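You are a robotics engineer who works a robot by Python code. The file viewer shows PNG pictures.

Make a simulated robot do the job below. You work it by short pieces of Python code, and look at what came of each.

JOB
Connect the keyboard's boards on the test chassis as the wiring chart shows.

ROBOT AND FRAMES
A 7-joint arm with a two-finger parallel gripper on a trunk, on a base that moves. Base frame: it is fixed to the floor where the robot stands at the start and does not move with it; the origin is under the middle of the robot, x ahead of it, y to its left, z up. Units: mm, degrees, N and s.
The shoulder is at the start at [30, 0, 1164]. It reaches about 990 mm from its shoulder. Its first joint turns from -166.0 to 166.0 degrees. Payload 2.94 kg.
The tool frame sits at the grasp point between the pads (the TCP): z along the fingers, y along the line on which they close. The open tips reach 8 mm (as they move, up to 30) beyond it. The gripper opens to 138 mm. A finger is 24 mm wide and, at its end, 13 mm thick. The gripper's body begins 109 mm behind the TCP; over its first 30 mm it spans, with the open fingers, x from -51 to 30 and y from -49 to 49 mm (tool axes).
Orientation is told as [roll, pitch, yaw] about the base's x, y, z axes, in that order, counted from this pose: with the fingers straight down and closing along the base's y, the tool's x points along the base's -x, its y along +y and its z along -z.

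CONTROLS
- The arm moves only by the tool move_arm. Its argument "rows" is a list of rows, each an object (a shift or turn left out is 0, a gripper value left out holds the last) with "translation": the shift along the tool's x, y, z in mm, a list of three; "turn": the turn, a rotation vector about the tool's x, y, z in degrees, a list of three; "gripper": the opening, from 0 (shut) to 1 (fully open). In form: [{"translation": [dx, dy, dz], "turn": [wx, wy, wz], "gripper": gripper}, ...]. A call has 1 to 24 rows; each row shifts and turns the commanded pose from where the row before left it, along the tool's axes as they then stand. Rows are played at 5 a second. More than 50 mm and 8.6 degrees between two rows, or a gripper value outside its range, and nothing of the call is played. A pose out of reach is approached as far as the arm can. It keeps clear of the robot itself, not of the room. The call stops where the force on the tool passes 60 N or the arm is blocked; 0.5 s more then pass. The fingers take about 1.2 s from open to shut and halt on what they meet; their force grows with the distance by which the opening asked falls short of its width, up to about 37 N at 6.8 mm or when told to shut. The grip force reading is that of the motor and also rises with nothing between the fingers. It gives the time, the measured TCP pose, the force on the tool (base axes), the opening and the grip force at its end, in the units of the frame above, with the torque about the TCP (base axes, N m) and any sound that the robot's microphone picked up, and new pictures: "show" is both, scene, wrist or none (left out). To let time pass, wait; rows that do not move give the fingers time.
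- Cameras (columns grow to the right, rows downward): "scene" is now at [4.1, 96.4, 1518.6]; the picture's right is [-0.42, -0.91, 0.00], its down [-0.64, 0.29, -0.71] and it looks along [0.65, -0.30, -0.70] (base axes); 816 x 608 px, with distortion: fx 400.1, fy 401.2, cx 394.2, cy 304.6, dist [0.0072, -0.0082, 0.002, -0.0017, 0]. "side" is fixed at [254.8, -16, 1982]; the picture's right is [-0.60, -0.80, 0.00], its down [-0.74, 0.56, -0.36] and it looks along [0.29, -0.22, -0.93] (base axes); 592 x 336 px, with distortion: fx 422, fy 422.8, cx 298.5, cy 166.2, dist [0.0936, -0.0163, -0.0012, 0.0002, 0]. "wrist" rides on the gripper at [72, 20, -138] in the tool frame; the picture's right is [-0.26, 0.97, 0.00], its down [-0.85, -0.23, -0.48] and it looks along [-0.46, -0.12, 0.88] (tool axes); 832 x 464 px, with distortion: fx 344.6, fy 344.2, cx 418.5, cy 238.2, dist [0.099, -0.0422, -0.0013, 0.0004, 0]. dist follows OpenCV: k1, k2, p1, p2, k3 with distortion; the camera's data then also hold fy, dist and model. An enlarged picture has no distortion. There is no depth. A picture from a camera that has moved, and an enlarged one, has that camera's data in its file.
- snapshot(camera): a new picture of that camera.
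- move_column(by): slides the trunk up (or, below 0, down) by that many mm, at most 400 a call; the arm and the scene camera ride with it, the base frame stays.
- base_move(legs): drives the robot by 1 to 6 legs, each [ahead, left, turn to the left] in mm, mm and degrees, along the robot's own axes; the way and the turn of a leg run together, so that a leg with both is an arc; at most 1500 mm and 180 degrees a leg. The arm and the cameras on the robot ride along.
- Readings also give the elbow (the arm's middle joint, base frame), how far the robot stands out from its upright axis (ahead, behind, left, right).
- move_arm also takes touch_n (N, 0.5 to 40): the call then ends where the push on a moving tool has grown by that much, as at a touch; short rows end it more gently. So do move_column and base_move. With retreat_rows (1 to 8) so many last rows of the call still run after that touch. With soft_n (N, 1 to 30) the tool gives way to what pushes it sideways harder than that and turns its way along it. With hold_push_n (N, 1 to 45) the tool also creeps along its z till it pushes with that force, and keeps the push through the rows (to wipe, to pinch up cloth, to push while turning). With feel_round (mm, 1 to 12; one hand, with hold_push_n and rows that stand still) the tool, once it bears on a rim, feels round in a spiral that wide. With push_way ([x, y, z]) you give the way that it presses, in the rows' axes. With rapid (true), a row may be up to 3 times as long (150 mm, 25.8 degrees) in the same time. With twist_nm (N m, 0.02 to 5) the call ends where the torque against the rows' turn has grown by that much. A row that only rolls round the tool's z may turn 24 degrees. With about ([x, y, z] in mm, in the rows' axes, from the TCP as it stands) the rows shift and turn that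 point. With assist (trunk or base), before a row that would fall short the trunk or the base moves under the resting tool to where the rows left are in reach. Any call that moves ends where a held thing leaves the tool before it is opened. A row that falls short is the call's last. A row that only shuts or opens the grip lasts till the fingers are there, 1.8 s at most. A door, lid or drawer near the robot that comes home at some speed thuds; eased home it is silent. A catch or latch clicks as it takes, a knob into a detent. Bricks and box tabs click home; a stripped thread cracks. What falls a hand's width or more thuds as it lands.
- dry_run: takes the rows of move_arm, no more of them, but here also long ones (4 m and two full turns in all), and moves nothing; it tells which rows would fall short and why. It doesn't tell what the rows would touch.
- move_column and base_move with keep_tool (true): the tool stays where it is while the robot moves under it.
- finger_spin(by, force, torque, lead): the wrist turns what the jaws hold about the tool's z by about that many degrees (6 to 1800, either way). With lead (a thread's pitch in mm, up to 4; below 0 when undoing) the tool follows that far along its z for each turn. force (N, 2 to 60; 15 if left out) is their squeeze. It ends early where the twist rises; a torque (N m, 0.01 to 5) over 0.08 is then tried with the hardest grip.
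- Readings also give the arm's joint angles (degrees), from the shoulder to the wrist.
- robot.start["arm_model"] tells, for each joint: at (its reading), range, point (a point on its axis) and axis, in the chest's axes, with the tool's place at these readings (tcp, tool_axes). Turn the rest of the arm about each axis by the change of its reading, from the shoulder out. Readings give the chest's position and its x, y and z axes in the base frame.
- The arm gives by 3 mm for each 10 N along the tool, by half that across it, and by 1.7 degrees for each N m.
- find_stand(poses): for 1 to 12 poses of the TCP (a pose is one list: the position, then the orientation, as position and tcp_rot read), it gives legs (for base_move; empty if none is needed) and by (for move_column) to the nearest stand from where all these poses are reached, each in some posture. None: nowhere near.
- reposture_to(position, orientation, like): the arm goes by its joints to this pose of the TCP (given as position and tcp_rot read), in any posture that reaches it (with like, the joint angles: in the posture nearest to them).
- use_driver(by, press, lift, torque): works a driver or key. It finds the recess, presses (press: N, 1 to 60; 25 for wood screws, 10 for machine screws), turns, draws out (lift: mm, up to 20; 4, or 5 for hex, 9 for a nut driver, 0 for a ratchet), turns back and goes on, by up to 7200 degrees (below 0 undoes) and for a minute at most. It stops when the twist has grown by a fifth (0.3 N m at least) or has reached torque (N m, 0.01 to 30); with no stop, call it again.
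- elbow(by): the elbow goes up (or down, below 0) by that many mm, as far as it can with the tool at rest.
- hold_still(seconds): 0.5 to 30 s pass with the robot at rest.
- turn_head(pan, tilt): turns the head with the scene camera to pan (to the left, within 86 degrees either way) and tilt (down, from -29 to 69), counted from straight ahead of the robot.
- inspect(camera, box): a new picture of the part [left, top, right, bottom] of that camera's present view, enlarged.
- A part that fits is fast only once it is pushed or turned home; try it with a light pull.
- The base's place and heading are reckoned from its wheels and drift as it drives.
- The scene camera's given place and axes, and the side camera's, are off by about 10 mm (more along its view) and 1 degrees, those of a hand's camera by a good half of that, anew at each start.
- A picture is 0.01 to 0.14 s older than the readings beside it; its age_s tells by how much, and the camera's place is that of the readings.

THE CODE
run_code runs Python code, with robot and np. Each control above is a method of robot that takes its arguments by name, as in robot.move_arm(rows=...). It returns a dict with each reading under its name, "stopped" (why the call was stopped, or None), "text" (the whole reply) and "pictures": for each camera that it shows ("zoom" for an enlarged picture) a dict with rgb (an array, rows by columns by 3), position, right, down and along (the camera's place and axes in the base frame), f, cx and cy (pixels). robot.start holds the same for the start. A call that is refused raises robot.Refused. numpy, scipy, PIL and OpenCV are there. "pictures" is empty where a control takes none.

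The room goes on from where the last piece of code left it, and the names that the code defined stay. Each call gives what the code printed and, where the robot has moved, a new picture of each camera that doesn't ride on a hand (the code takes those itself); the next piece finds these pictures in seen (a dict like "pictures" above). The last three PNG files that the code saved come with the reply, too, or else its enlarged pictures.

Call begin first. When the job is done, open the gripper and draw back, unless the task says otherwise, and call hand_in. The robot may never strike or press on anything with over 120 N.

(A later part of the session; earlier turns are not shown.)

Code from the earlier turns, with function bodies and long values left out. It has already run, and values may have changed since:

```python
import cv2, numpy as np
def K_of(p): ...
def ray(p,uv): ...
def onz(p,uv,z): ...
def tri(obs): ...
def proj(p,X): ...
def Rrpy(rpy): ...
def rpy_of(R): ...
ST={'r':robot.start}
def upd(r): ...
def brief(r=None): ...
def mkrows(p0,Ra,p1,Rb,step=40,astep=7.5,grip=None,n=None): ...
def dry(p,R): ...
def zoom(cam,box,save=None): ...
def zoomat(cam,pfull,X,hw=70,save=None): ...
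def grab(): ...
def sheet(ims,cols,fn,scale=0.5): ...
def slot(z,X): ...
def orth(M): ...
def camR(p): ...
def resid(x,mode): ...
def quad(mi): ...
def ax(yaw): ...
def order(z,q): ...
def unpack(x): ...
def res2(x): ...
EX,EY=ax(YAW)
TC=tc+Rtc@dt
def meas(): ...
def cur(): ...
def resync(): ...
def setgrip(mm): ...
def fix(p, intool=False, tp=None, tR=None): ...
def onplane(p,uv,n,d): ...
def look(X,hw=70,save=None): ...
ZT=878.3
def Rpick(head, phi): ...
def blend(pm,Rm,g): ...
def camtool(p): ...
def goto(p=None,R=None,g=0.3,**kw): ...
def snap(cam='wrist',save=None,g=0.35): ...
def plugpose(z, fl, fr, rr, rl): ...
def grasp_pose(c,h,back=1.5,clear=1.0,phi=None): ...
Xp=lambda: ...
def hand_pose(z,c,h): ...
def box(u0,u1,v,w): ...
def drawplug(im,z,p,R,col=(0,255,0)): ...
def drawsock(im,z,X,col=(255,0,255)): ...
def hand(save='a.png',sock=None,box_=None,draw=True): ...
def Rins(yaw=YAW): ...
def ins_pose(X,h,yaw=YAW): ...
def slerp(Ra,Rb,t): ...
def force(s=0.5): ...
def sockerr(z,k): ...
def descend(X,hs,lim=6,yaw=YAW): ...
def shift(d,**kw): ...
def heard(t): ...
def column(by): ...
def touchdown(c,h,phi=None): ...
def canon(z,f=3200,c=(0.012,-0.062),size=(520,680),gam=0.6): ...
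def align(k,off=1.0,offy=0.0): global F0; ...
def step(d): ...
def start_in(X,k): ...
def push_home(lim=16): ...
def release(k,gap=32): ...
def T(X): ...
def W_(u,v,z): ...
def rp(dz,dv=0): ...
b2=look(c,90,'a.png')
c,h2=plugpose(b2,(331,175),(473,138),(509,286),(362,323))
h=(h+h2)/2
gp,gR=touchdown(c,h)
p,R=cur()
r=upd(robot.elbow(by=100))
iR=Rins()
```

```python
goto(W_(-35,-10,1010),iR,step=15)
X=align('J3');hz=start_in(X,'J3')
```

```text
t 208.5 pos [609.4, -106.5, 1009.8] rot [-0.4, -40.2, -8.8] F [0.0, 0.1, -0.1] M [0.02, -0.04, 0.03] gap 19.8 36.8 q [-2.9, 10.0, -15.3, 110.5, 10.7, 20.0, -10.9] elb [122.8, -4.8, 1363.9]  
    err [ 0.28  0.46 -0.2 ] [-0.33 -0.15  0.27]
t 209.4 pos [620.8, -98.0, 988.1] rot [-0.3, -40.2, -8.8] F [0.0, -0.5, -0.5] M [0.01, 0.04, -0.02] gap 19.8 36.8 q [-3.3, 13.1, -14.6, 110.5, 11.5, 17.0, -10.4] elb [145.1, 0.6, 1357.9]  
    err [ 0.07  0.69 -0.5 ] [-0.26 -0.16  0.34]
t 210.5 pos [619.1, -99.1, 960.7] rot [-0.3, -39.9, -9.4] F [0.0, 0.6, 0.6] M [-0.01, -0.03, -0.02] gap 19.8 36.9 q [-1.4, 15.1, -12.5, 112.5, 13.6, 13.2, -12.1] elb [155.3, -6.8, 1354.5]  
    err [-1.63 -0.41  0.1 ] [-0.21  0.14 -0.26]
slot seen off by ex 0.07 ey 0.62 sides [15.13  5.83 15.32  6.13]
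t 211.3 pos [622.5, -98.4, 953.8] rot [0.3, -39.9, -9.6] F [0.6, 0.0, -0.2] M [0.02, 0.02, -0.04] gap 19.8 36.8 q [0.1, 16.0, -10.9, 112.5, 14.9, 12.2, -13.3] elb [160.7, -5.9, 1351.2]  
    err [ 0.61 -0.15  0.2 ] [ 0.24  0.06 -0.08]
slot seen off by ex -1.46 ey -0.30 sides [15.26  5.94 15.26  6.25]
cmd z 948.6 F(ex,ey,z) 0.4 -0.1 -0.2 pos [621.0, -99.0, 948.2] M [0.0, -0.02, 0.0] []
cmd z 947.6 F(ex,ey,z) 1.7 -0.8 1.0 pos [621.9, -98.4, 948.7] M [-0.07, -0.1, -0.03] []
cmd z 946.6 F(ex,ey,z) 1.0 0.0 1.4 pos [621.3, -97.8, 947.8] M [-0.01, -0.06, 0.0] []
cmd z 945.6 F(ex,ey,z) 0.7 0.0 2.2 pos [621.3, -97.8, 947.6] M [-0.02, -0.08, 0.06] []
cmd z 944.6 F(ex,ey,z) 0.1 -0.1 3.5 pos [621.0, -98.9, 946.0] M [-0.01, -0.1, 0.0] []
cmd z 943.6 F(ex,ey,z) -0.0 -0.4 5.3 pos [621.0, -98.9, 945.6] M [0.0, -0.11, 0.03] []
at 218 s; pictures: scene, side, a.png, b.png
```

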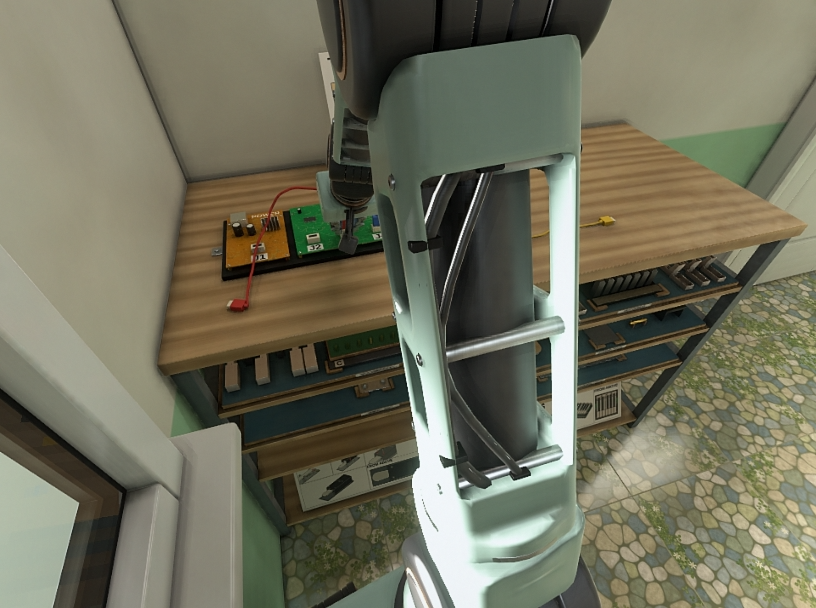

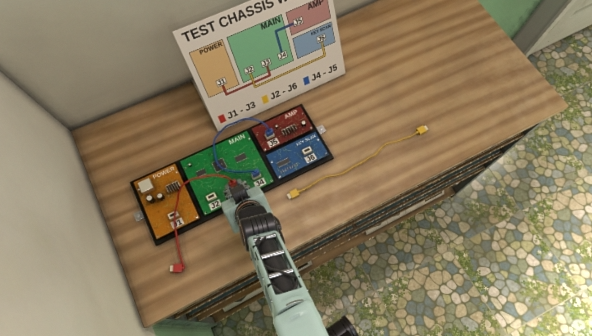

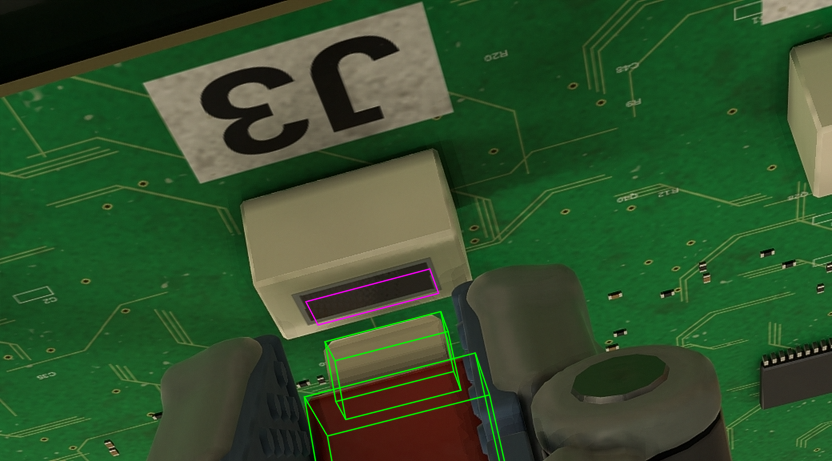

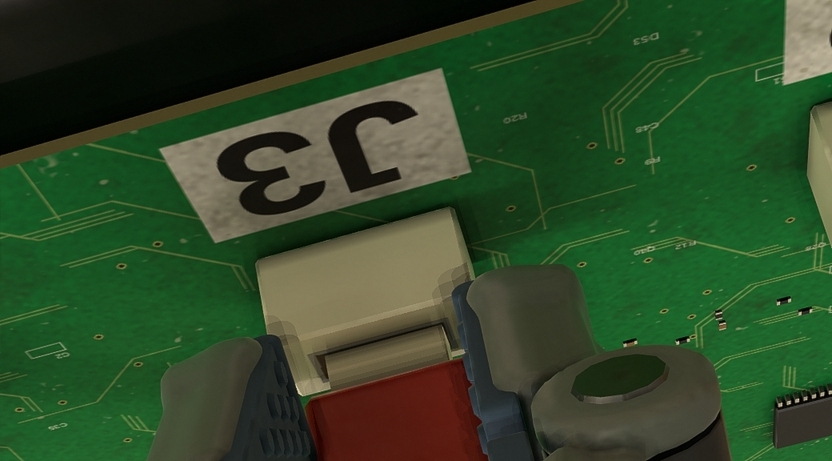

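```python
step(-0.4*EY)
ok=push_home();print(ok)
if ok: release('J3')
```

```text
cmd z 943.6 F(ex,ey,z) -0.3 -0.2 5.3 pos [621.0, -98.9, 945.6] M [0.02, -0.09, -0.05] []
cmd z 942.3 F(ex,ey,z) -1.6 1.6 5.5 pos [621.6, -99.0, 946.2] M [0.04, -0.1, 0.06] []
cmd z 941.0 F(ex,ey,z) -0.0 0.5 6.9 pos [621.3, -99.0, 945.9] M [0.02, -0.16, 0.03] []
cmd z 939.7 F(ex,ey,z) -0.4 0.6 7.8 pos [621.6, -98.9, 945.3] M [-0.03, -0.16, 0.05] []
cmd z 938.4 F(ex,ey,z) -0.5 0.8 9.6 pos [621.5, -98.9, 944.8] M [0.02, -0.16, 0.03] []
cmd z 937.1 F(ex,ey,z) -0.7 0.7 10.1 pos [621.0, -98.9, 943.8] M [0.0, -0.23, 0.02] []
cmd z 935.8 F(ex,ey,z) -0.6 0.6 8.3 pos [621.8, -100.3, 941.1] M [-0.04, -0.19, -0.01] ['heard: snap']
cmd z 934.5 F(ex,ey,z) -0.4 0.2 9.1 pos [622.0, -99.7, 939.5] M [-0.08, -0.18, -0.02] []
cmd z 933.2 F(ex,ey,z) -0.9 0.5 10.1 pos [622.0, -99.7, 939.5] M [-0.02, -0.19, 0.05] []
cmd z 931.9 F(ex,ey,z) -0.8 0.8 11.7 pos [621.9, -99.6, 939.4] M [-0.04, -0.23, 0.03] []
cmd z 930.6 F(ex,ey,z) -1.7 0.1 14.7 pos [621.8, -99.6, 939.3] M [-0.07, -0.3, -0.03] []
True
cmd z 935.6 F(ex,ey,z) 0.7 0.5 6.8 pos [622.1, -99.7, 939.6] M [-0.03, -0.15, 0.0] []
cmd z 937.1 F(ex,ey,z) 0.6 0.8 5.3 pos [622.2, -99.7, 939.6] M [-0.02, -0.11, 0.01] []
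cmd z 938.6 F(ex,ey,z) 0.9 0.8 2.9 pos [622.3, -99.7, 939.7] M [0.0, -0.07, 0.0] []
cmd z 939.6 F(ex,ey,z) 0.9 0.5 1.4 pos [622.3, -99.7, 939.8] M [-0.05, -0.05, 0.0] []
cmd z 940.6 F(ex,ey,z) 0.6 -0.1 0.2 pos [622.3, -99.7, 939.8] M [-0.03, -0.04, 0.01] []
cmd z 941.6 F(ex,ey,z) 0.2 -0.4 -1.9 pos [622.4, -99.7, 939.8] M [-0.03, 0.05, 0.01] []
t 234.3 pos [622.2, -98.9, 940.5] rot [0.2, -39.9, -9.8] F [0.5, -0.5, 0.1] M [-0.01, 0.0, 0.02] gap 32.0 0.4 q [1.9, 17.0, -8.9, 113.6, 15.9, 10.1, -14.6] elb [167.6, -8.9, 1348.1]  
t 235.6 pos [592.3, -95.1, 979.1] rot [0.2, -39.9, -9.8] F [-0.3, -0.7, -0.1] M [-0.05, -0.02, -0.01] gap 32.0 0.1 q [-3.3, 9.6, -14.2, 116.4, 10.9, 14.6, -9.8] elb [122.7, -5.1, 1364.6]  
    err [-1.43 -0.96 -0.92] [0. 0. 0.]
at 236 s; pictures: scene, side, a.png, b.png, w.png
```

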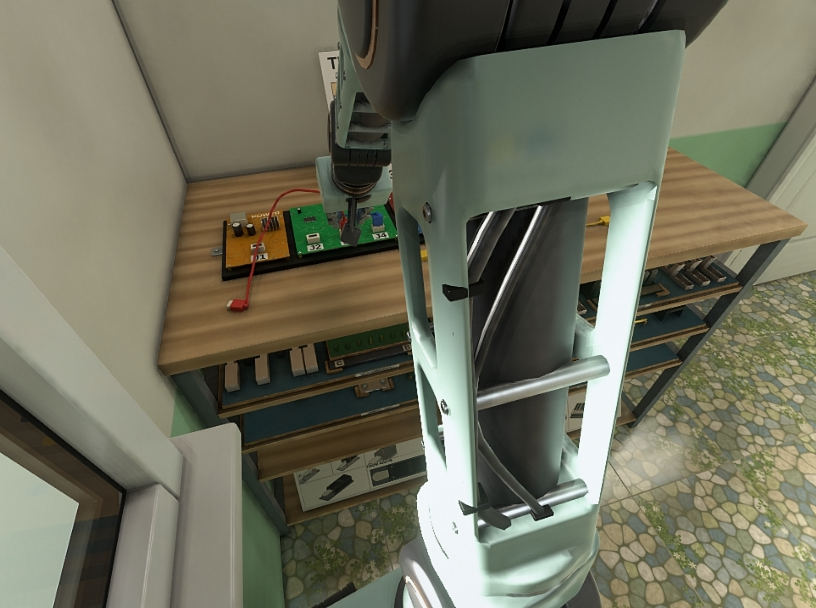

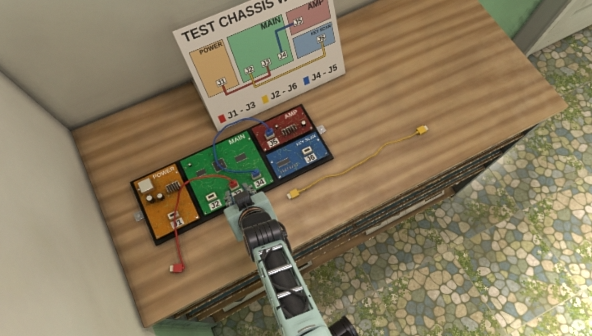

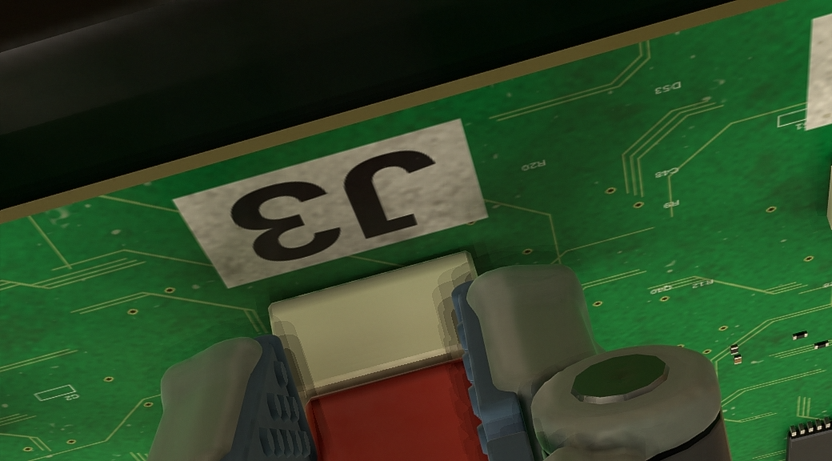

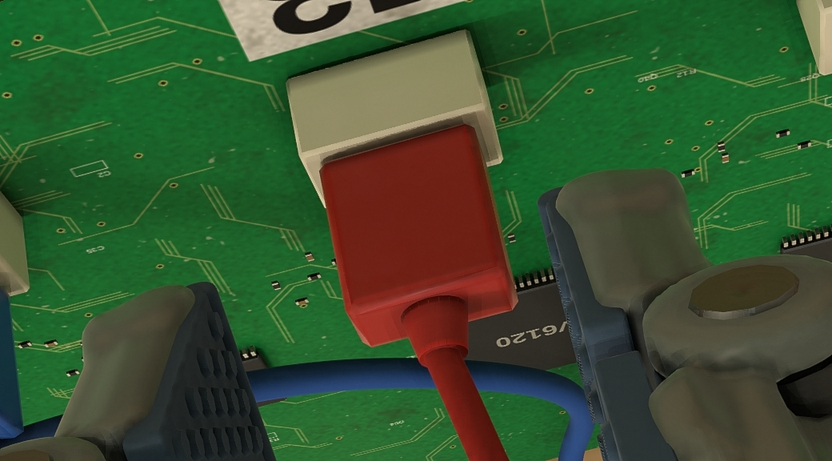

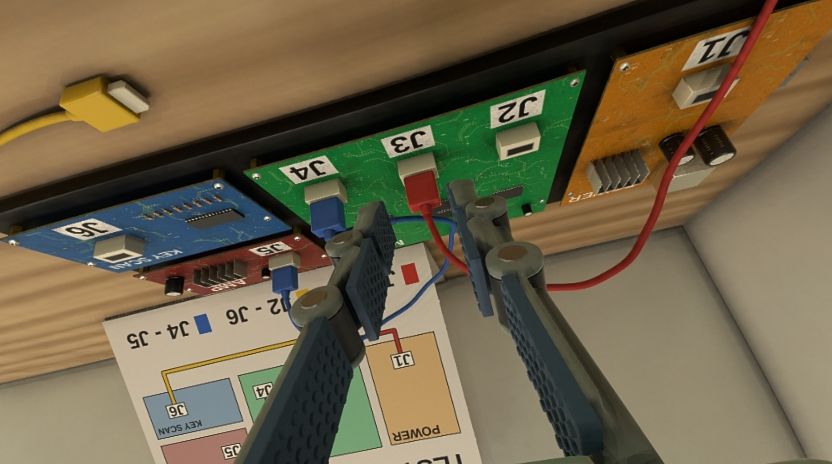

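```python
B=onz(seen['side'],(177,268),887);print(T(B))
goto(W_(-140,40,1020),[0,-20,-10],grip=40/138)
goto(B+[0,0,110]-25*EY,Rpick(80,25))
b1=look(B,80,'a.png');snap('wrist','w.png');
```

```text
[-123.26  222.89  887.  ]
t 236.8 pos [512.1, -42.1, 1020.5] rot [-0.1, -20.0, -9.9] F [0.4, -0.2, -0.8] M [0.01, 0.01, 0.01] gap 39.9 0.1 q [-12.9, 3.2, -17.1, 108.4, -1.6, 48.6, 6.9] elb [82.1, 2.6, 1372.6]  
    err [-1.51 -1.5   0.5 ] [-0.09  0.02  0.07]
t 240.4 pos [555.4, 113.9, 998.1] rot [0.2, 25.0, -99.8] F [1.1, 0.4, -0.3] M [-0.02, 0.0, -0.01] gap 39.9 0.1 q [-14.2, 22.7, -18.8, 89.0, 34.3, 69.7, 84.6] elb [194.2, 30.2, 1332.9]  
    err [-0.33  1.42  1.1 ] [-0.03 -0.18  0.12]
at 240 s; pictures: scene, side, a.png, w.png
```

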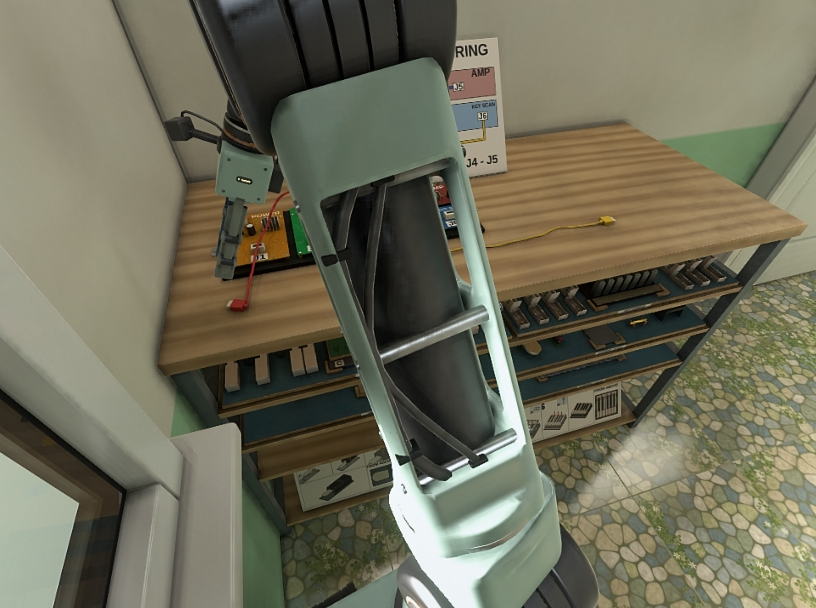

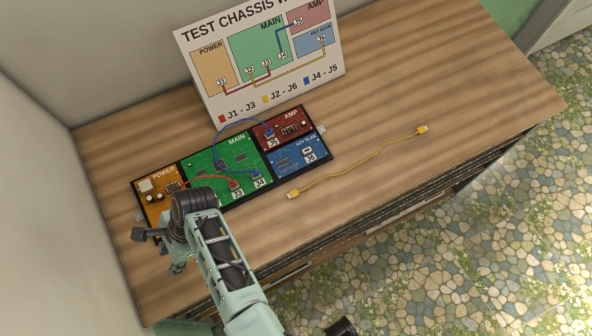

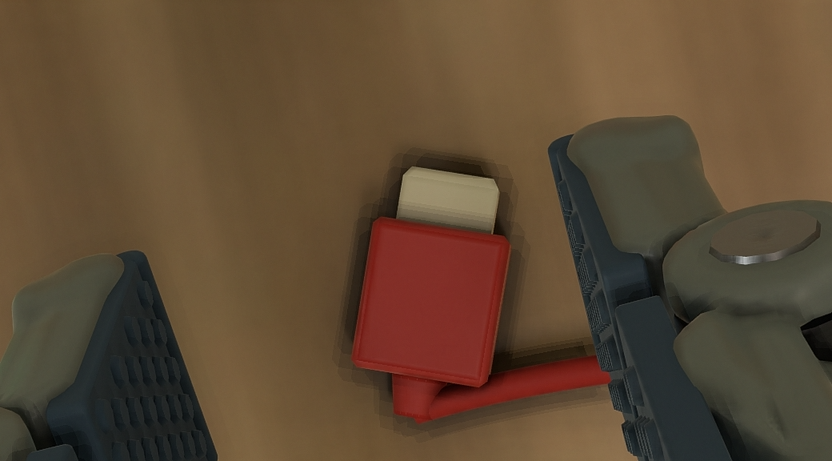

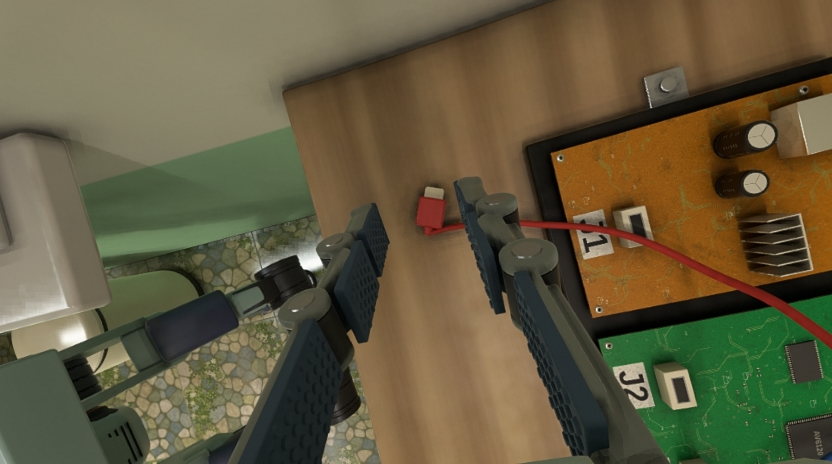

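```python
c,h=plugpose(b1,(374,217),(511,237),(485,388),(351,366))
wA=fix(snap())
gp,gR=grasp_pose(c,h,back=1.0,clear=3.3)
t=dry(gp+[0,0,50],gR);print(t)
if t.startswith('every'):
    goto(gp+[0,0,50],gR,astep=6,grip=90/138)
    b2=look(c,130,'a.png');wB=fix(snap('wrist','w.png'))
```

```text
centre [556.97 126.51 888.9 ] len 21.976755222976102 wid 19.943164296350172 head 56.746192700678556 57.09771579613956
every row is in reach
t 242.0 pos [548.9, 113.3, 960.5] rot [0.2, 50.1, -122.8] F [-0.2, -0.4, 0.2] M [-0.01, -0.02, 0.02] gap 90.0 0.0 q [-3.9, 16.7, -14.1, 117.6, 74.0, 51.1, 61.0] elb [163.3, 1.7, 1350.5]  
    err [-0.03 -0.86  1.71] [ 0.01 -0.16  0.12]
at 242 s; pictures: scene, side, a.png, w.png
```

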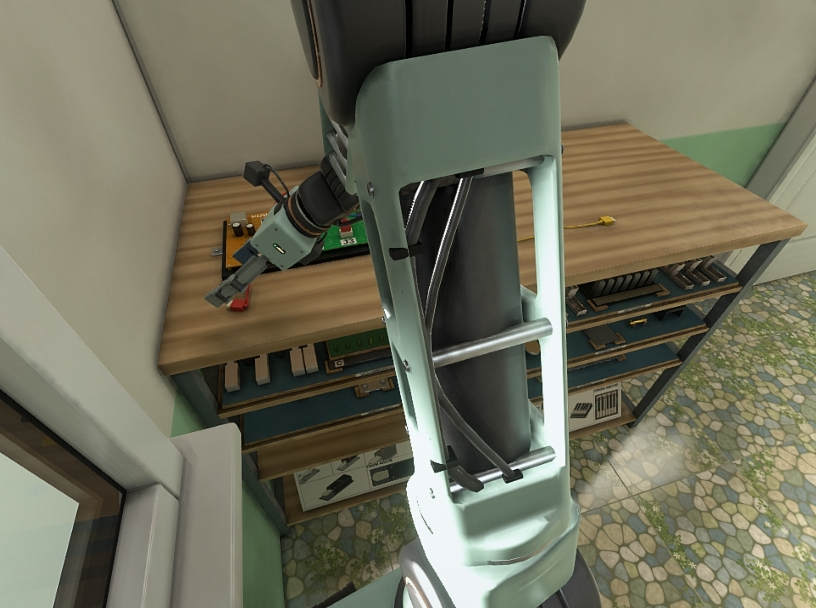

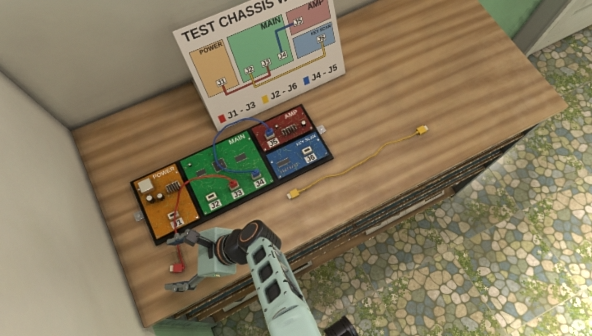

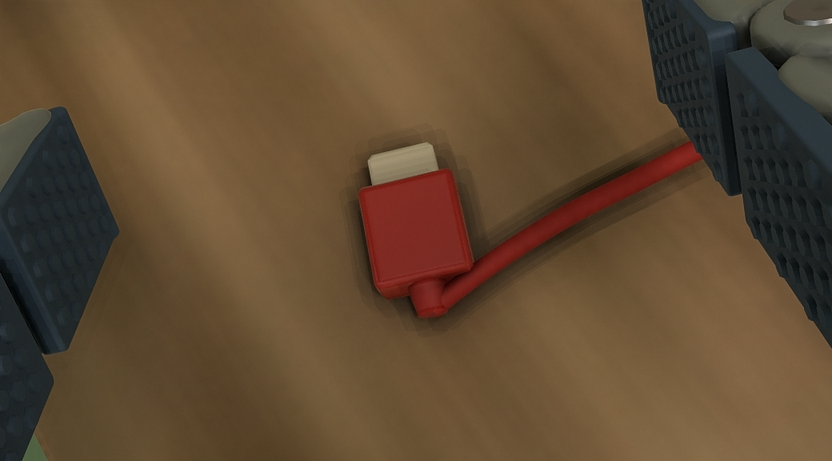

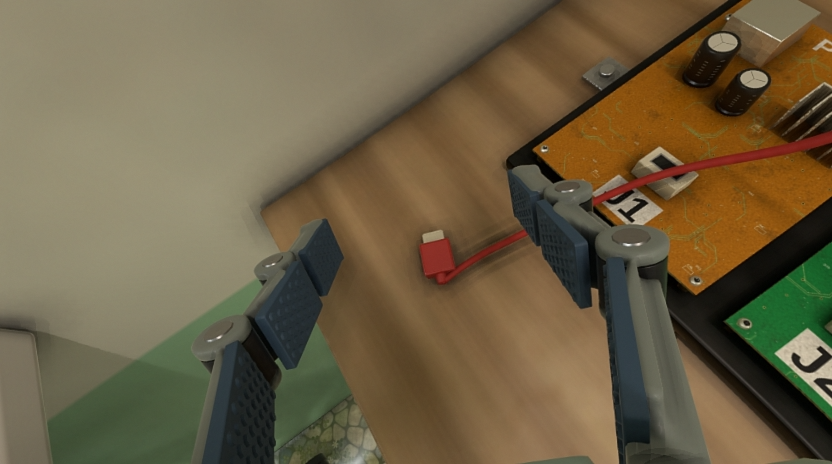

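```python
c2,h2=plugpose(b2,(358,190),(454,167),(473,266),(377,289))
a,l=ax(h)
cab2=np.array([(445,300),(480,274),(520,245),(560,220),(600,198),(650,174),(695,152)],float)
cab1=np.array([(432,405),(470,394),(500,386),(550,376),(600,369)],float)
dense=np.array([cab2[i]+(cab2[i+1]-cab2[i])*t for i in range(len(cab2)-1) for t in np.linspace(0,1,30)])
for uv in cab1:
    best=min((tri([(b1,uv),(b2,d)]) for d in dense),key=lambda x:x[1][0]+0)
    X_=best[0];print('fwd %.1f left %.1f up %.1f'%((X_-c)@a,(X_-c)@l,X_[2]-ZT),best[1])
for uv in cab2:
    print([np.round([(onz(b2,uv,ZT+z)-c2)@a,(onz(b2,uv,ZT+z)-c2)@l],1) for z in (5,10,15)])
```

```text
centre [556.67 127.52 888.9 ] len 21.706046874830083 wid 20.139129029598507 head 56.12042662526332 57.132287190810594
fwd -14.8 left -2.5 up 8.7 [0.03, 0.03]
fwd -12.3 left -7.7 up 8.3 [0.06, 0.06]
fwd -10.4 left -12.0 up 8.6 [0.06, 0.06]
fwd -7.8 left -18.9 up 9.9 [0.03, 0.03]
fwd -5.6 left -25.8 up 11.0 [0.07, 0.07]
[array([-14.7,  -2.5]), array([-16.1,  -2.8]), array([-17.5,  -3.2])]
[array([-11. , -10.5]), array([-12.5, -10.7]), array([-14. , -10.9])]
[array([ -6.9, -19.7]), array([ -8.5, -19.7]), array([-10.1, -19.7])]
[array([ -3.7, -28.8]), array([ -5.3, -28.5]), array([ -7. , -28.3])]
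[array([ -1. , -37.7]), array([ -2.8, -37.2]), array([ -4.5, -36.8])]
[array([  1.5, -48.6]), array([ -0.3, -47.9]), array([ -2. , -47.2])]
[array([  3.9, -58.4]), array([  2.1, -57.5]), array([  0.3, -56.6])]
at 242 s; pictures: none, as the robot has not moved
```

```python
c=(c+c2)/2;h=(h+h2)/2
gp,gR=grasp_pose(c,h,back=-4.0,clear=3.0,phi=20)
print(T(gp+gR@TC))
goto(gp+[0,0,45],gR,astep=6,grip=27/138)
b2=look(c,90,'a.png')
```

```text
[ -98.11  227.33 1062.49]
t 243.7 pos [561.7, 131.3, 957.6] rot [0.3, 19.7, -123.2] F [-0.2, -0.6, -0.1] M [0.04, -0.01, 0.02] gap 26.6 0.0 q [-25.5, 21.4, -23.9, 97.2, 29.9, 54.2, 111.4] elb [178.3, 57.4, 1335.7]  
    err [ 1.76 -0.48  0.88] [-0.41 -0.07 -0.08]
at 244 s; pictures: scene, side, a.png
```

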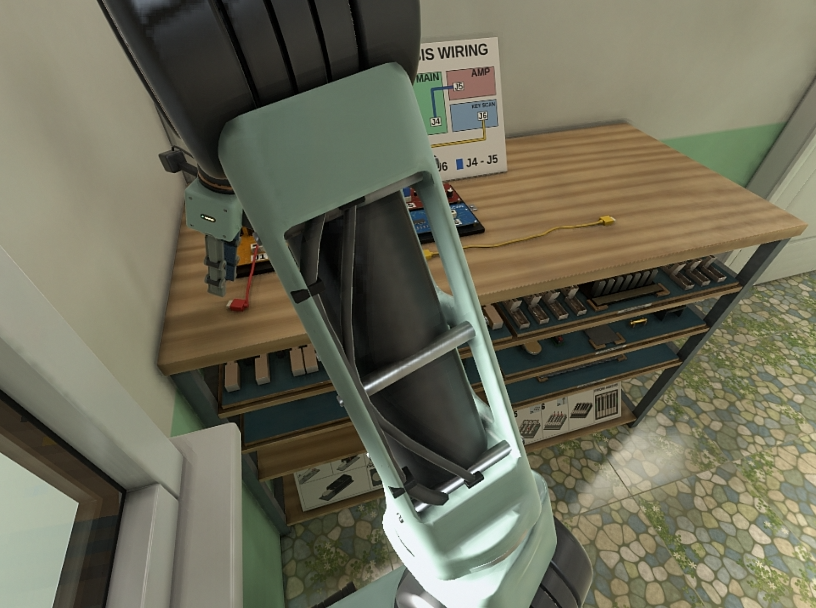

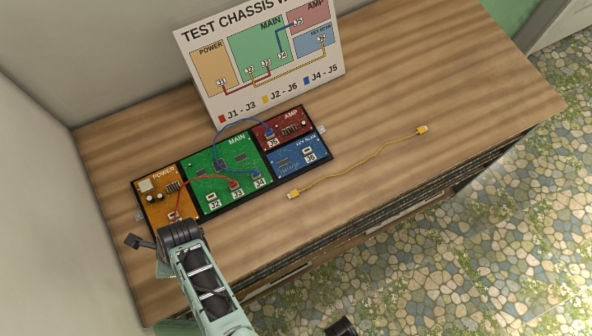

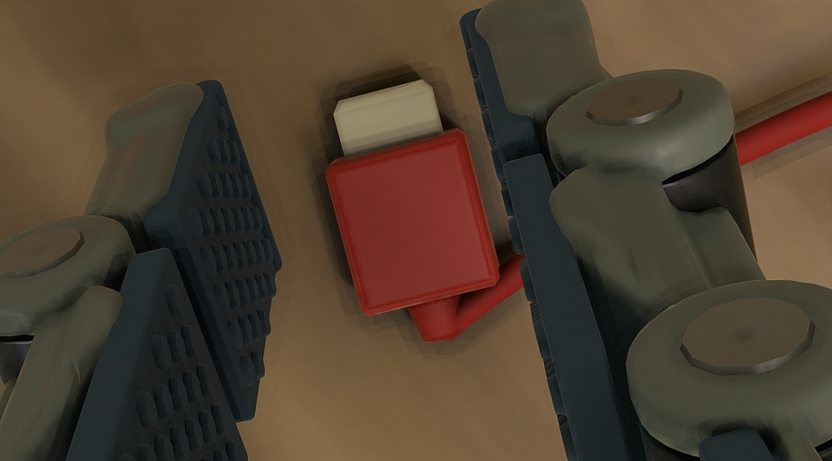

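```python
c,h2=plugpose(b2,(326,167),(466,127),(500,282),(364,317))
gp,gR=grasp_pose(c,h,back=-4.0,clear=3.0,phi=20)
goto(gp+[0,0,4],gR,step=10)
F0=force()
for dz in [1.5,0.5,-0.5]:
    goto(gp+[0,0,dz],gR,quiet=True,g=0);F=force()-F0;print(dz,F)
    if F[2]>1: shift([0,0,1.2]);break
ST['fresh']=False
hand('a.png',draw=False,box_=[320,165,540,288])
setgrip(22);setgrip(0)
hand('b.png',draw=False,box_=[320,165,540,288]);
```

```text
centre [557.31 127.78 888.9 ] len 22.11418996171304 wid 20.11759261539515 head 55.62206276919188 58.01647443668903
t 245.1 pos [561.5, 132.9, 914.5] rot [-0.1, 19.8, -123.3] F [-0.1, 0.5, -0.4] M [-0.02, -0.03, -0.01] gap 26.6 0.1 q [-24.1, 24.3, -22.3, 100.2, 33.2, 49.4, 107.7] elb [196.2, 59.0, 1327.9]  
    err [ 1.07  0.35 -1.22] [-0.12  0.19 -0.04]
1.5 [ 0.23  0.01 -0.03]
0.5 [ 0.29  0.17 -0.4 ]
-0.5 [0.77 0.04 1.53]
t 249.2 pos [560.3, 132.1, 912.2] rot [-0.1, 20.2, -123.5] F [0.4, 0.4, -0.4] M [-0.01, 0.02, -0.02] gap 21.6 0.0 q [-23.6, 24.3, -21.9, 100.8, 33.9, 48.7, 106.8] elb [194.2, 60.9, 1328.8]  
t 250.0 pos [560.3, 132.1, 912.2] rot [-0.2, 20.2, -123.5] F [0.4, -0.9, 0.0] M [0.0, -0.01, -0.02] gap 19.9 36.9 q [-23.7, 24.3, -21.9, 100.8, 33.9, 48.7, 106.7] elb [194.2, 60.9, 1328.8]
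at 250 s; pictures: scene, side, a.png, b.png
```

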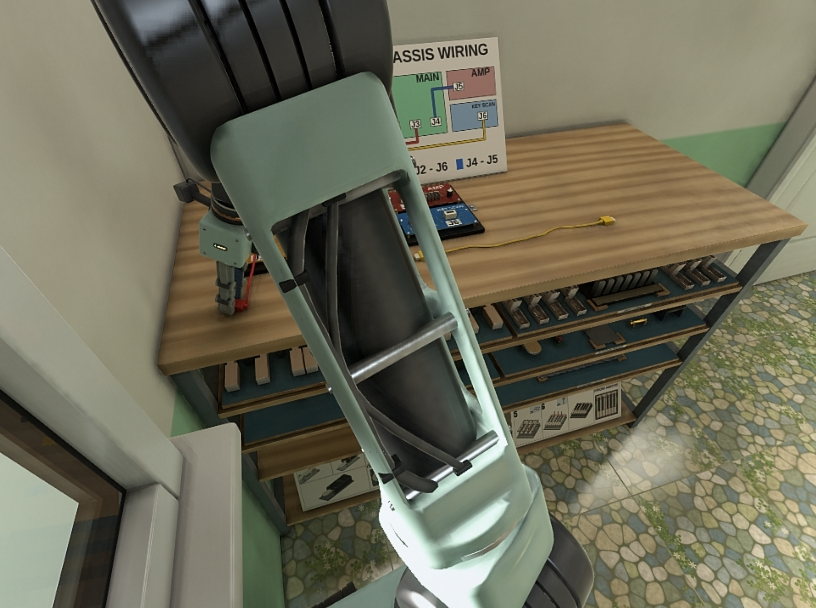

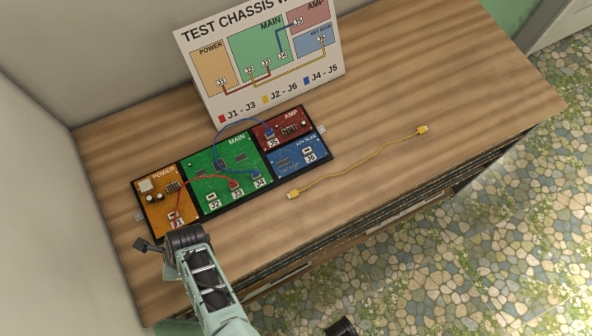

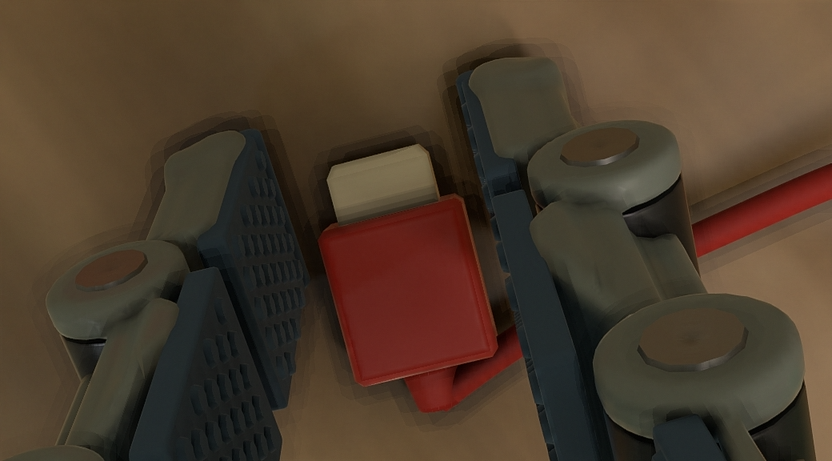

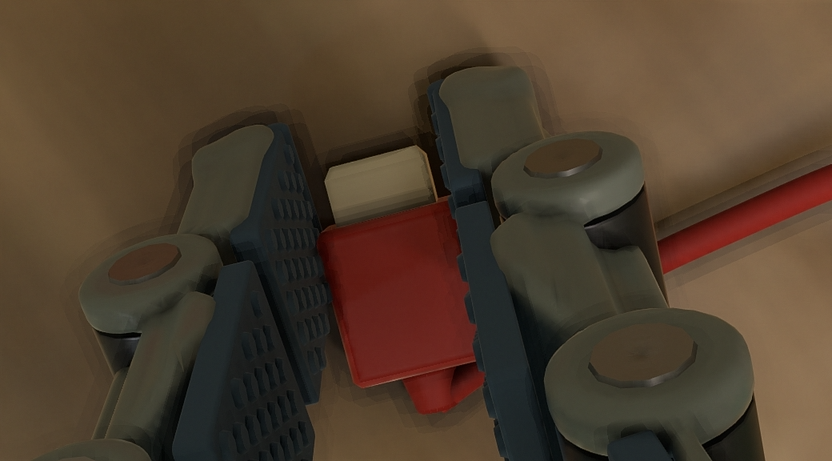

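```python
p,R=cur();z0=p[2]
goto(p+[0,0,8],R,step=8)
cT=W_(-155,240,888.9);hT=104
gp,gR=grasp_pose(cT,hT,back=-4.0,clear=3.0,phi=20);gp[2]=z0
goto(gp+[0,0,8],gR,step=8,astep=5)
F0=force()
goto(gp+[0,0,0.5],gR,step=4,g=0);print(force()-F0)
setgrip(24);setgrip(34)
goto(gp+[0,0,45],gR,step=10)
b1=look(cT,110,'a.png');snap('wrist','w.png');
```

```text
t 250.6 pos [559.1, 131.7, 918.6] rot [-0.2, 20.2, -123.5] F [0.0, -1.0, -0.2] M [-0.01, -0.01, 0.0] gap 19.9 36.8 q [-23.9, 23.7, -22.3, 100.3, 33.3, 49.7, 107.5] elb [195.6, 61.0, 1332.6]  
    err [-1.33 -0.85 -1.82] [ 0.27  0.05 -0.21]
t 252.9 pos [529.7, 163.9, 920.0] rot [-0.1, 20.0, -76.0] F [-1.0, -0.2, 0.1] M [-0.01, 0.01, -0.01] gap 19.9 37.1 q [-16.7, 29.4, -12.1, 89.6, 28.2, 67.3, 69.6] elb [231.1, 52.5, 1315.1]  
    err [-0.16 -0.82 -0.42] [-0.02  0.09  0.03]
t 254.2 pos [530.4, 164.4, 912.9] rot [0.0, 20.0, -76.0] F [-0.2, -0.2, 0.8] M [-0.04, 0.0, -0.01] gap 19.9 36.7 q [-16.7, 30.0, -11.9, 90.0, 28.4, 66.3, 69.2] elb [232.0, 51.8, 1309.9]  
    err [ 0.54 -0.32 -0.02] [ 0.  0. -0.]
[-0.43 -0.37  0.13]
t 255.2 pos [530.2, 164.4, 913.1] rot [0.0, 20.0, -76.0] F [0.1, -0.8, -0.8] M [0.0, -0.02, 0.06] gap 24.0 0.4 q [-16.7, 29.9, -11.9, 90.0, 28.4, 66.3, 69.2] elb [232.0, 51.8, 1309.9]  
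t 255.9 pos [530.2, 164.4, 913.0] rot [0.0, 20.0, -76.0] F [-0.1, 1.0, 0.0] M [0.02, 0.02, -0.01] gap 34.0 0.0 q [-16.7, 30.0, -11.9, 90.0, 28.4, 66.3, 69.2] elb [232.0, 51.8, 1309.9]  
t 257.2 pos [529.4, 164.7, 958.9] rot [0.0, 20.0, -76.0] F [-0.4, -0.1, 0.0] M [0.01, 0.03, -0.03] gap 34.0 0.2 q [-17.0, 27.2, -12.4, 86.5, 26.9, 72.0, 72.1] elb [216.8, 50.8, 1319.2]  
    err [-0.46 -0.02  1.48] [ 0.  0. -0.]
at 257 s; pictures: scene, side, a.png, w.png
```

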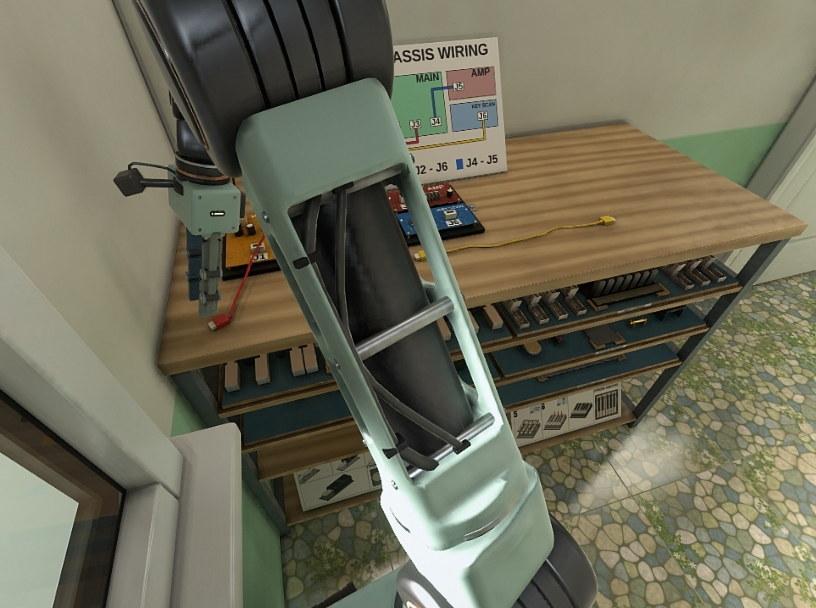

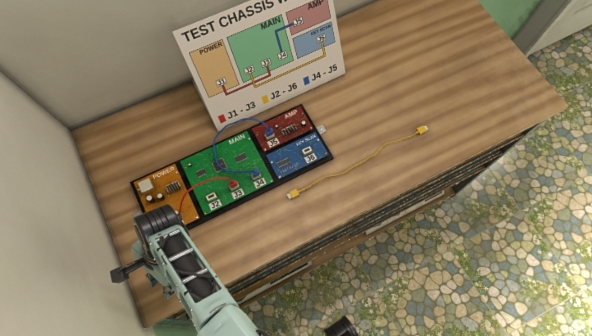

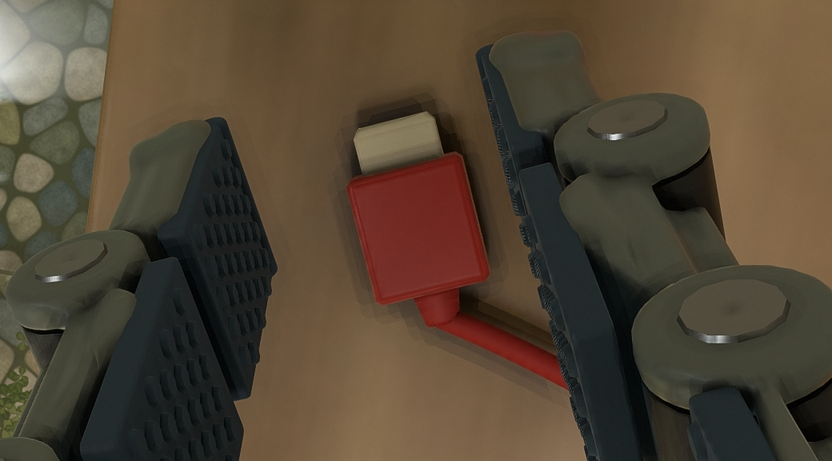

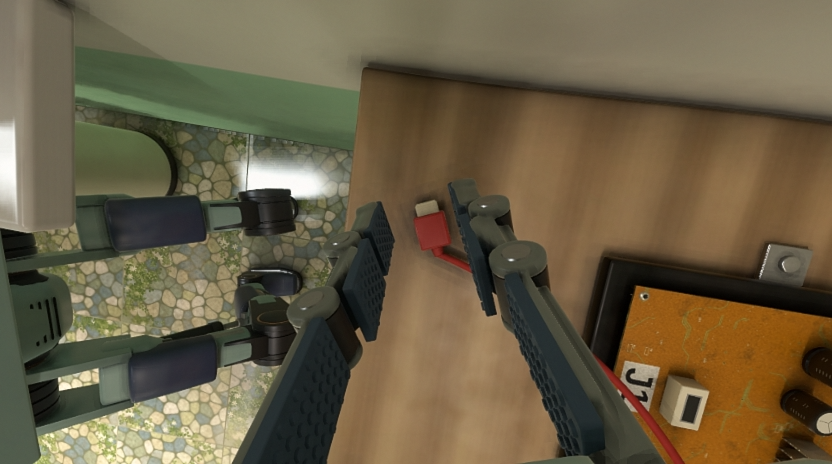

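```python
c,h=plugpose(b1,(346,181),(462,151),(491,278),(378,306))
gp,gR=grasp_pose(c,h,back=1.0,clear=3.3)
t=dry(gp+[0,0,35],gR);print(t)
if t.startswith('every'):
    goto(gp+[0,0,35],gR,astep=6,grip=40/138)
    b2=look(c,90,'a.png');snap('wrist','w.png')
```

```text
centre [531.2 159.2 888.9] len 22.166256062765083 wid 20.121104707367113 head 103.28799506601608 104.34454112711217
every row is in reach
t 258.8 pos [536.3, 145.0, 944.2] rot [0.2, 50.2, -75.8] F [-1.7, 0.2, 0.2] M [0.05, 0.0, 0.0] gap 40.1 0.1 q [2.4, 37.7, -5.2, 85.3, 49.3, 84.4, 51.1] elb [274.3, -14.7, 1278.1]  
    err [1.58 0.11 0.41] [ 0.23 -0.08  0.23]
at 259 s; pictures: scene, side, a.png, w.png
```

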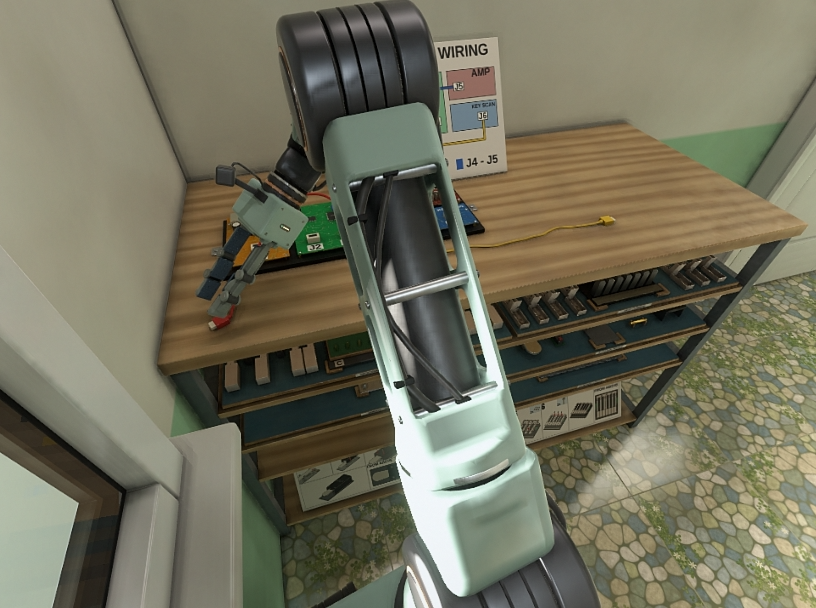

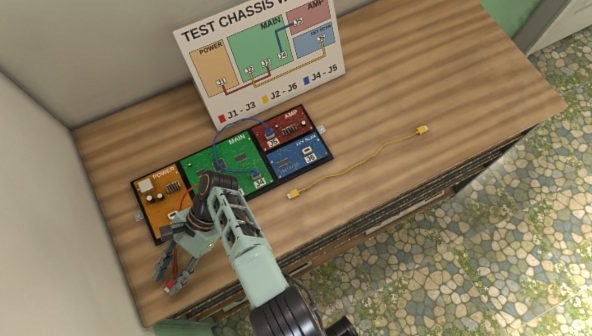

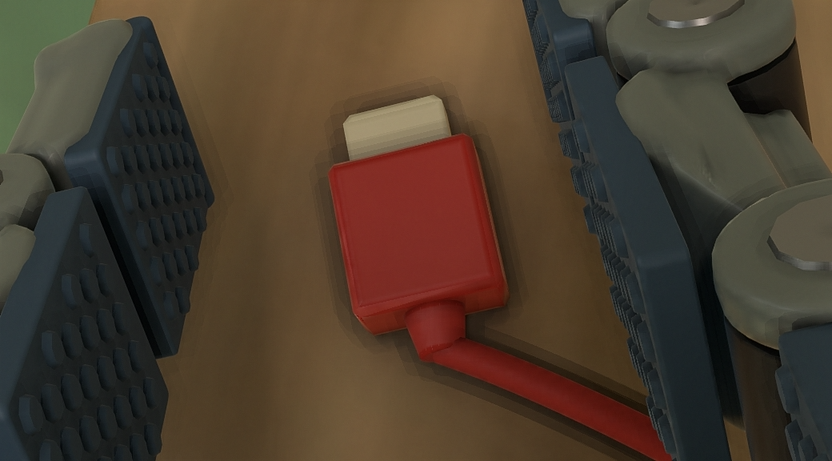

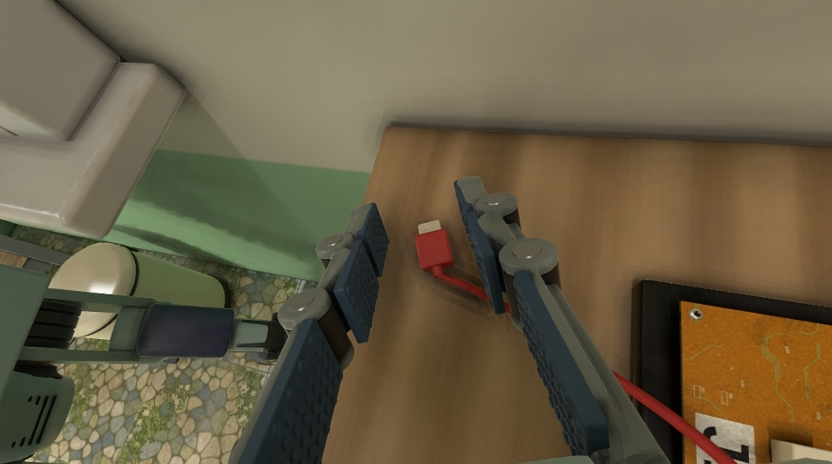

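```python
c,h2=plugpose(b2,(328,169),(471,133),(505,280),(358,317));h=(h+h2)/2
gp,gR=touchdown(c,h);ST['fresh']=False
hz=hand('a.png')
```

```text
centre [531.  160.2 888.9] len 21.522288752610777 wid 19.967557835853018 head 104.51582658774866 104.62473686253621
t 259.8 pos [535.0, 144.6, 913.2] rot [-0.2, 49.9, -76.1] F [0.0, -0.2, 0.4] M [0.02, -0.02, -0.03] gap 31.7 0.0 q [2.4, 40.1, -5.0, 86.5, 49.4, 81.8, 48.8] elb [290.4, -16.3, 1267.0]  
    err [ 0.39 -1.31 -0.59] [-0.13  0.1  -0.14]
F0 [ 0.09  0.18 -0.27]
2.5 [-0.04 -0.4   0.55] [534.8, 144.6, 910.0]
1.5 [-0.08 -0.12  0.57] [535.8, 146.9, 910.6]
0.5 [-0.06 -0.46  0.16] [536.4, 146.8, 908.1]
-0.5 [0.84 0.78 2.93] [534.9, 144.9, 908.4]
t 264.9 pos [534.3, 145.3, 909.2] rot [-0.3, 49.9, -76.1] F [-0.6, -0.2, 0.9] M [-0.01, 0.02, -0.01] gap 31.7 0.0 q [2.4, 40.4, -4.9, 86.6, 49.4, 81.4, 48.5] elb [286.6, -14.4, 1264.9]  
    err [-0.31 -0.61 -1.54] [-0.14  0.16 -0.06]
[-0.16 -0.28 -0.04]
at 265 s; pictures: scene, side, a.png
```

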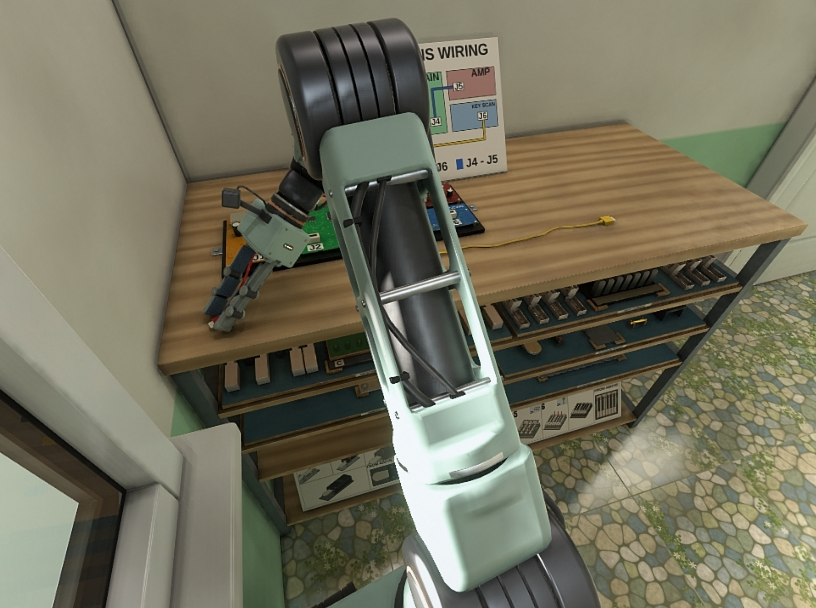

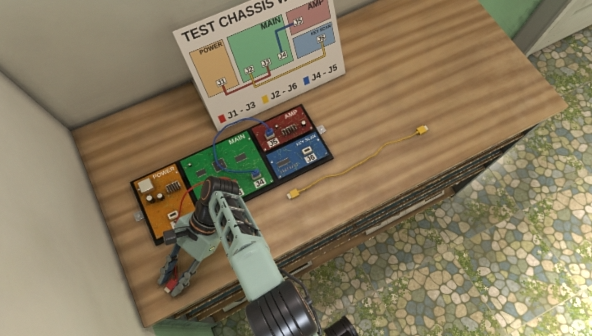

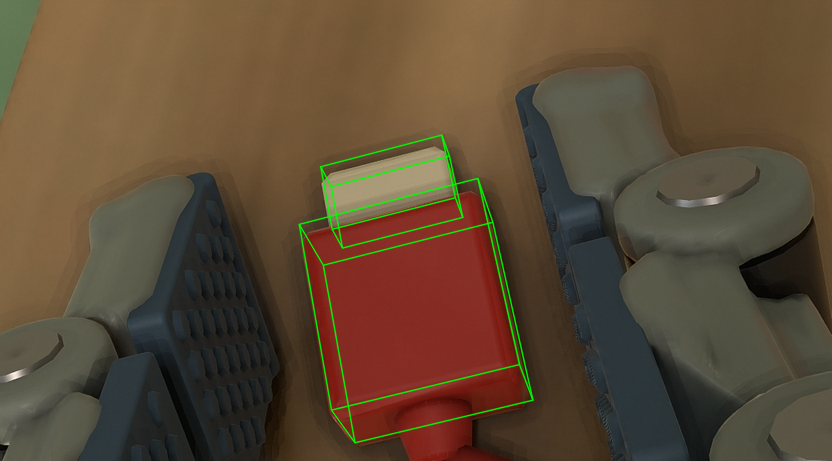

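```python
a,_=ax(h);shift(-0.8*a+[0,0,-0.3])
setgrip(22);setgrip(0)
p,R=cur();goto(p+[0,0,35],R,step=10)
hz=hand('a.png')
goto(W_(-130,205,990),slerp(gR,iR,0.4),astep=6)
goto(W_(-90,180,1000),iR,astep=6)
snap('wrist','w.png');hz=hand('b.png')
```

```text
t 266.3 pos [534.4, 144.5, 910.5] rot [-0.3, 49.9, -76.1] F [0.6, 0.7, 1.0] M [0.03, -0.01, -0.01] gap 21.8 0.2 q [2.4, 40.3, -4.9, 86.7, 49.4, 81.5, 48.5] elb [287.0, -12.1, 1266.3]  
t 267.1 pos [534.4, 144.5, 910.5] rot [-0.3, 49.9, -76.1] F [-0.1, 0.1, -0.3] M [0.0, 0.0, 0.01] gap 19.8 36.1 q [2.4, 40.3, -4.9, 86.7, 49.4, 81.5, 48.5] elb [287.0, -12.1, 1266.3]  
t 268.3 pos [535.0, 145.4, 944.7] rot [-0.2, 49.8, -75.9] F [-0.1, -0.6, -0.2] M [0.0, -0.01, 0.02] gap 19.8 37.0 q [2.3, 37.5, -5.0, 85.3, 48.7, 84.2, 51.7] elb [276.9, -12.5, 1280.3]  
    err [ 0.19  0.27 -0.74] [-0.23  0.08  0.06]
t 270.4 pos [548.3, 120.9, 988.7] rot [13.7, 14.1, -46.8] F [-0.5, 0.2, 0.9] M [-0.02, -0.01, 0.02] gap 19.8 36.4 q [-9.3, 23.9, -8.2, 85.8, 24.4, 70.9, 42.2] elb [206.8, 24.6, 1330.0]  
    err [-1.93  0.31 -1.3 ] [-0.27  0.04 -0.18]
t 273.1 pos [586.8, 89.8, 999.7] rot [0.4, -40.4, -9.7] F [-0.1, 0.0, -0.3] M [0.02, 0.03, 0.0] gap 19.8 36.6 q [-32.0, 8.8, -16.2, 113.9, -35.3, 24.7, 54.4] elb [109.2, 35.8, 1363.9]  
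    err [ 1.15  0.36 -0.3 ] [ 0.24 -0.44 -0.11]
at 273 s; pictures: scene, side, a.png, w.png, b.png
```

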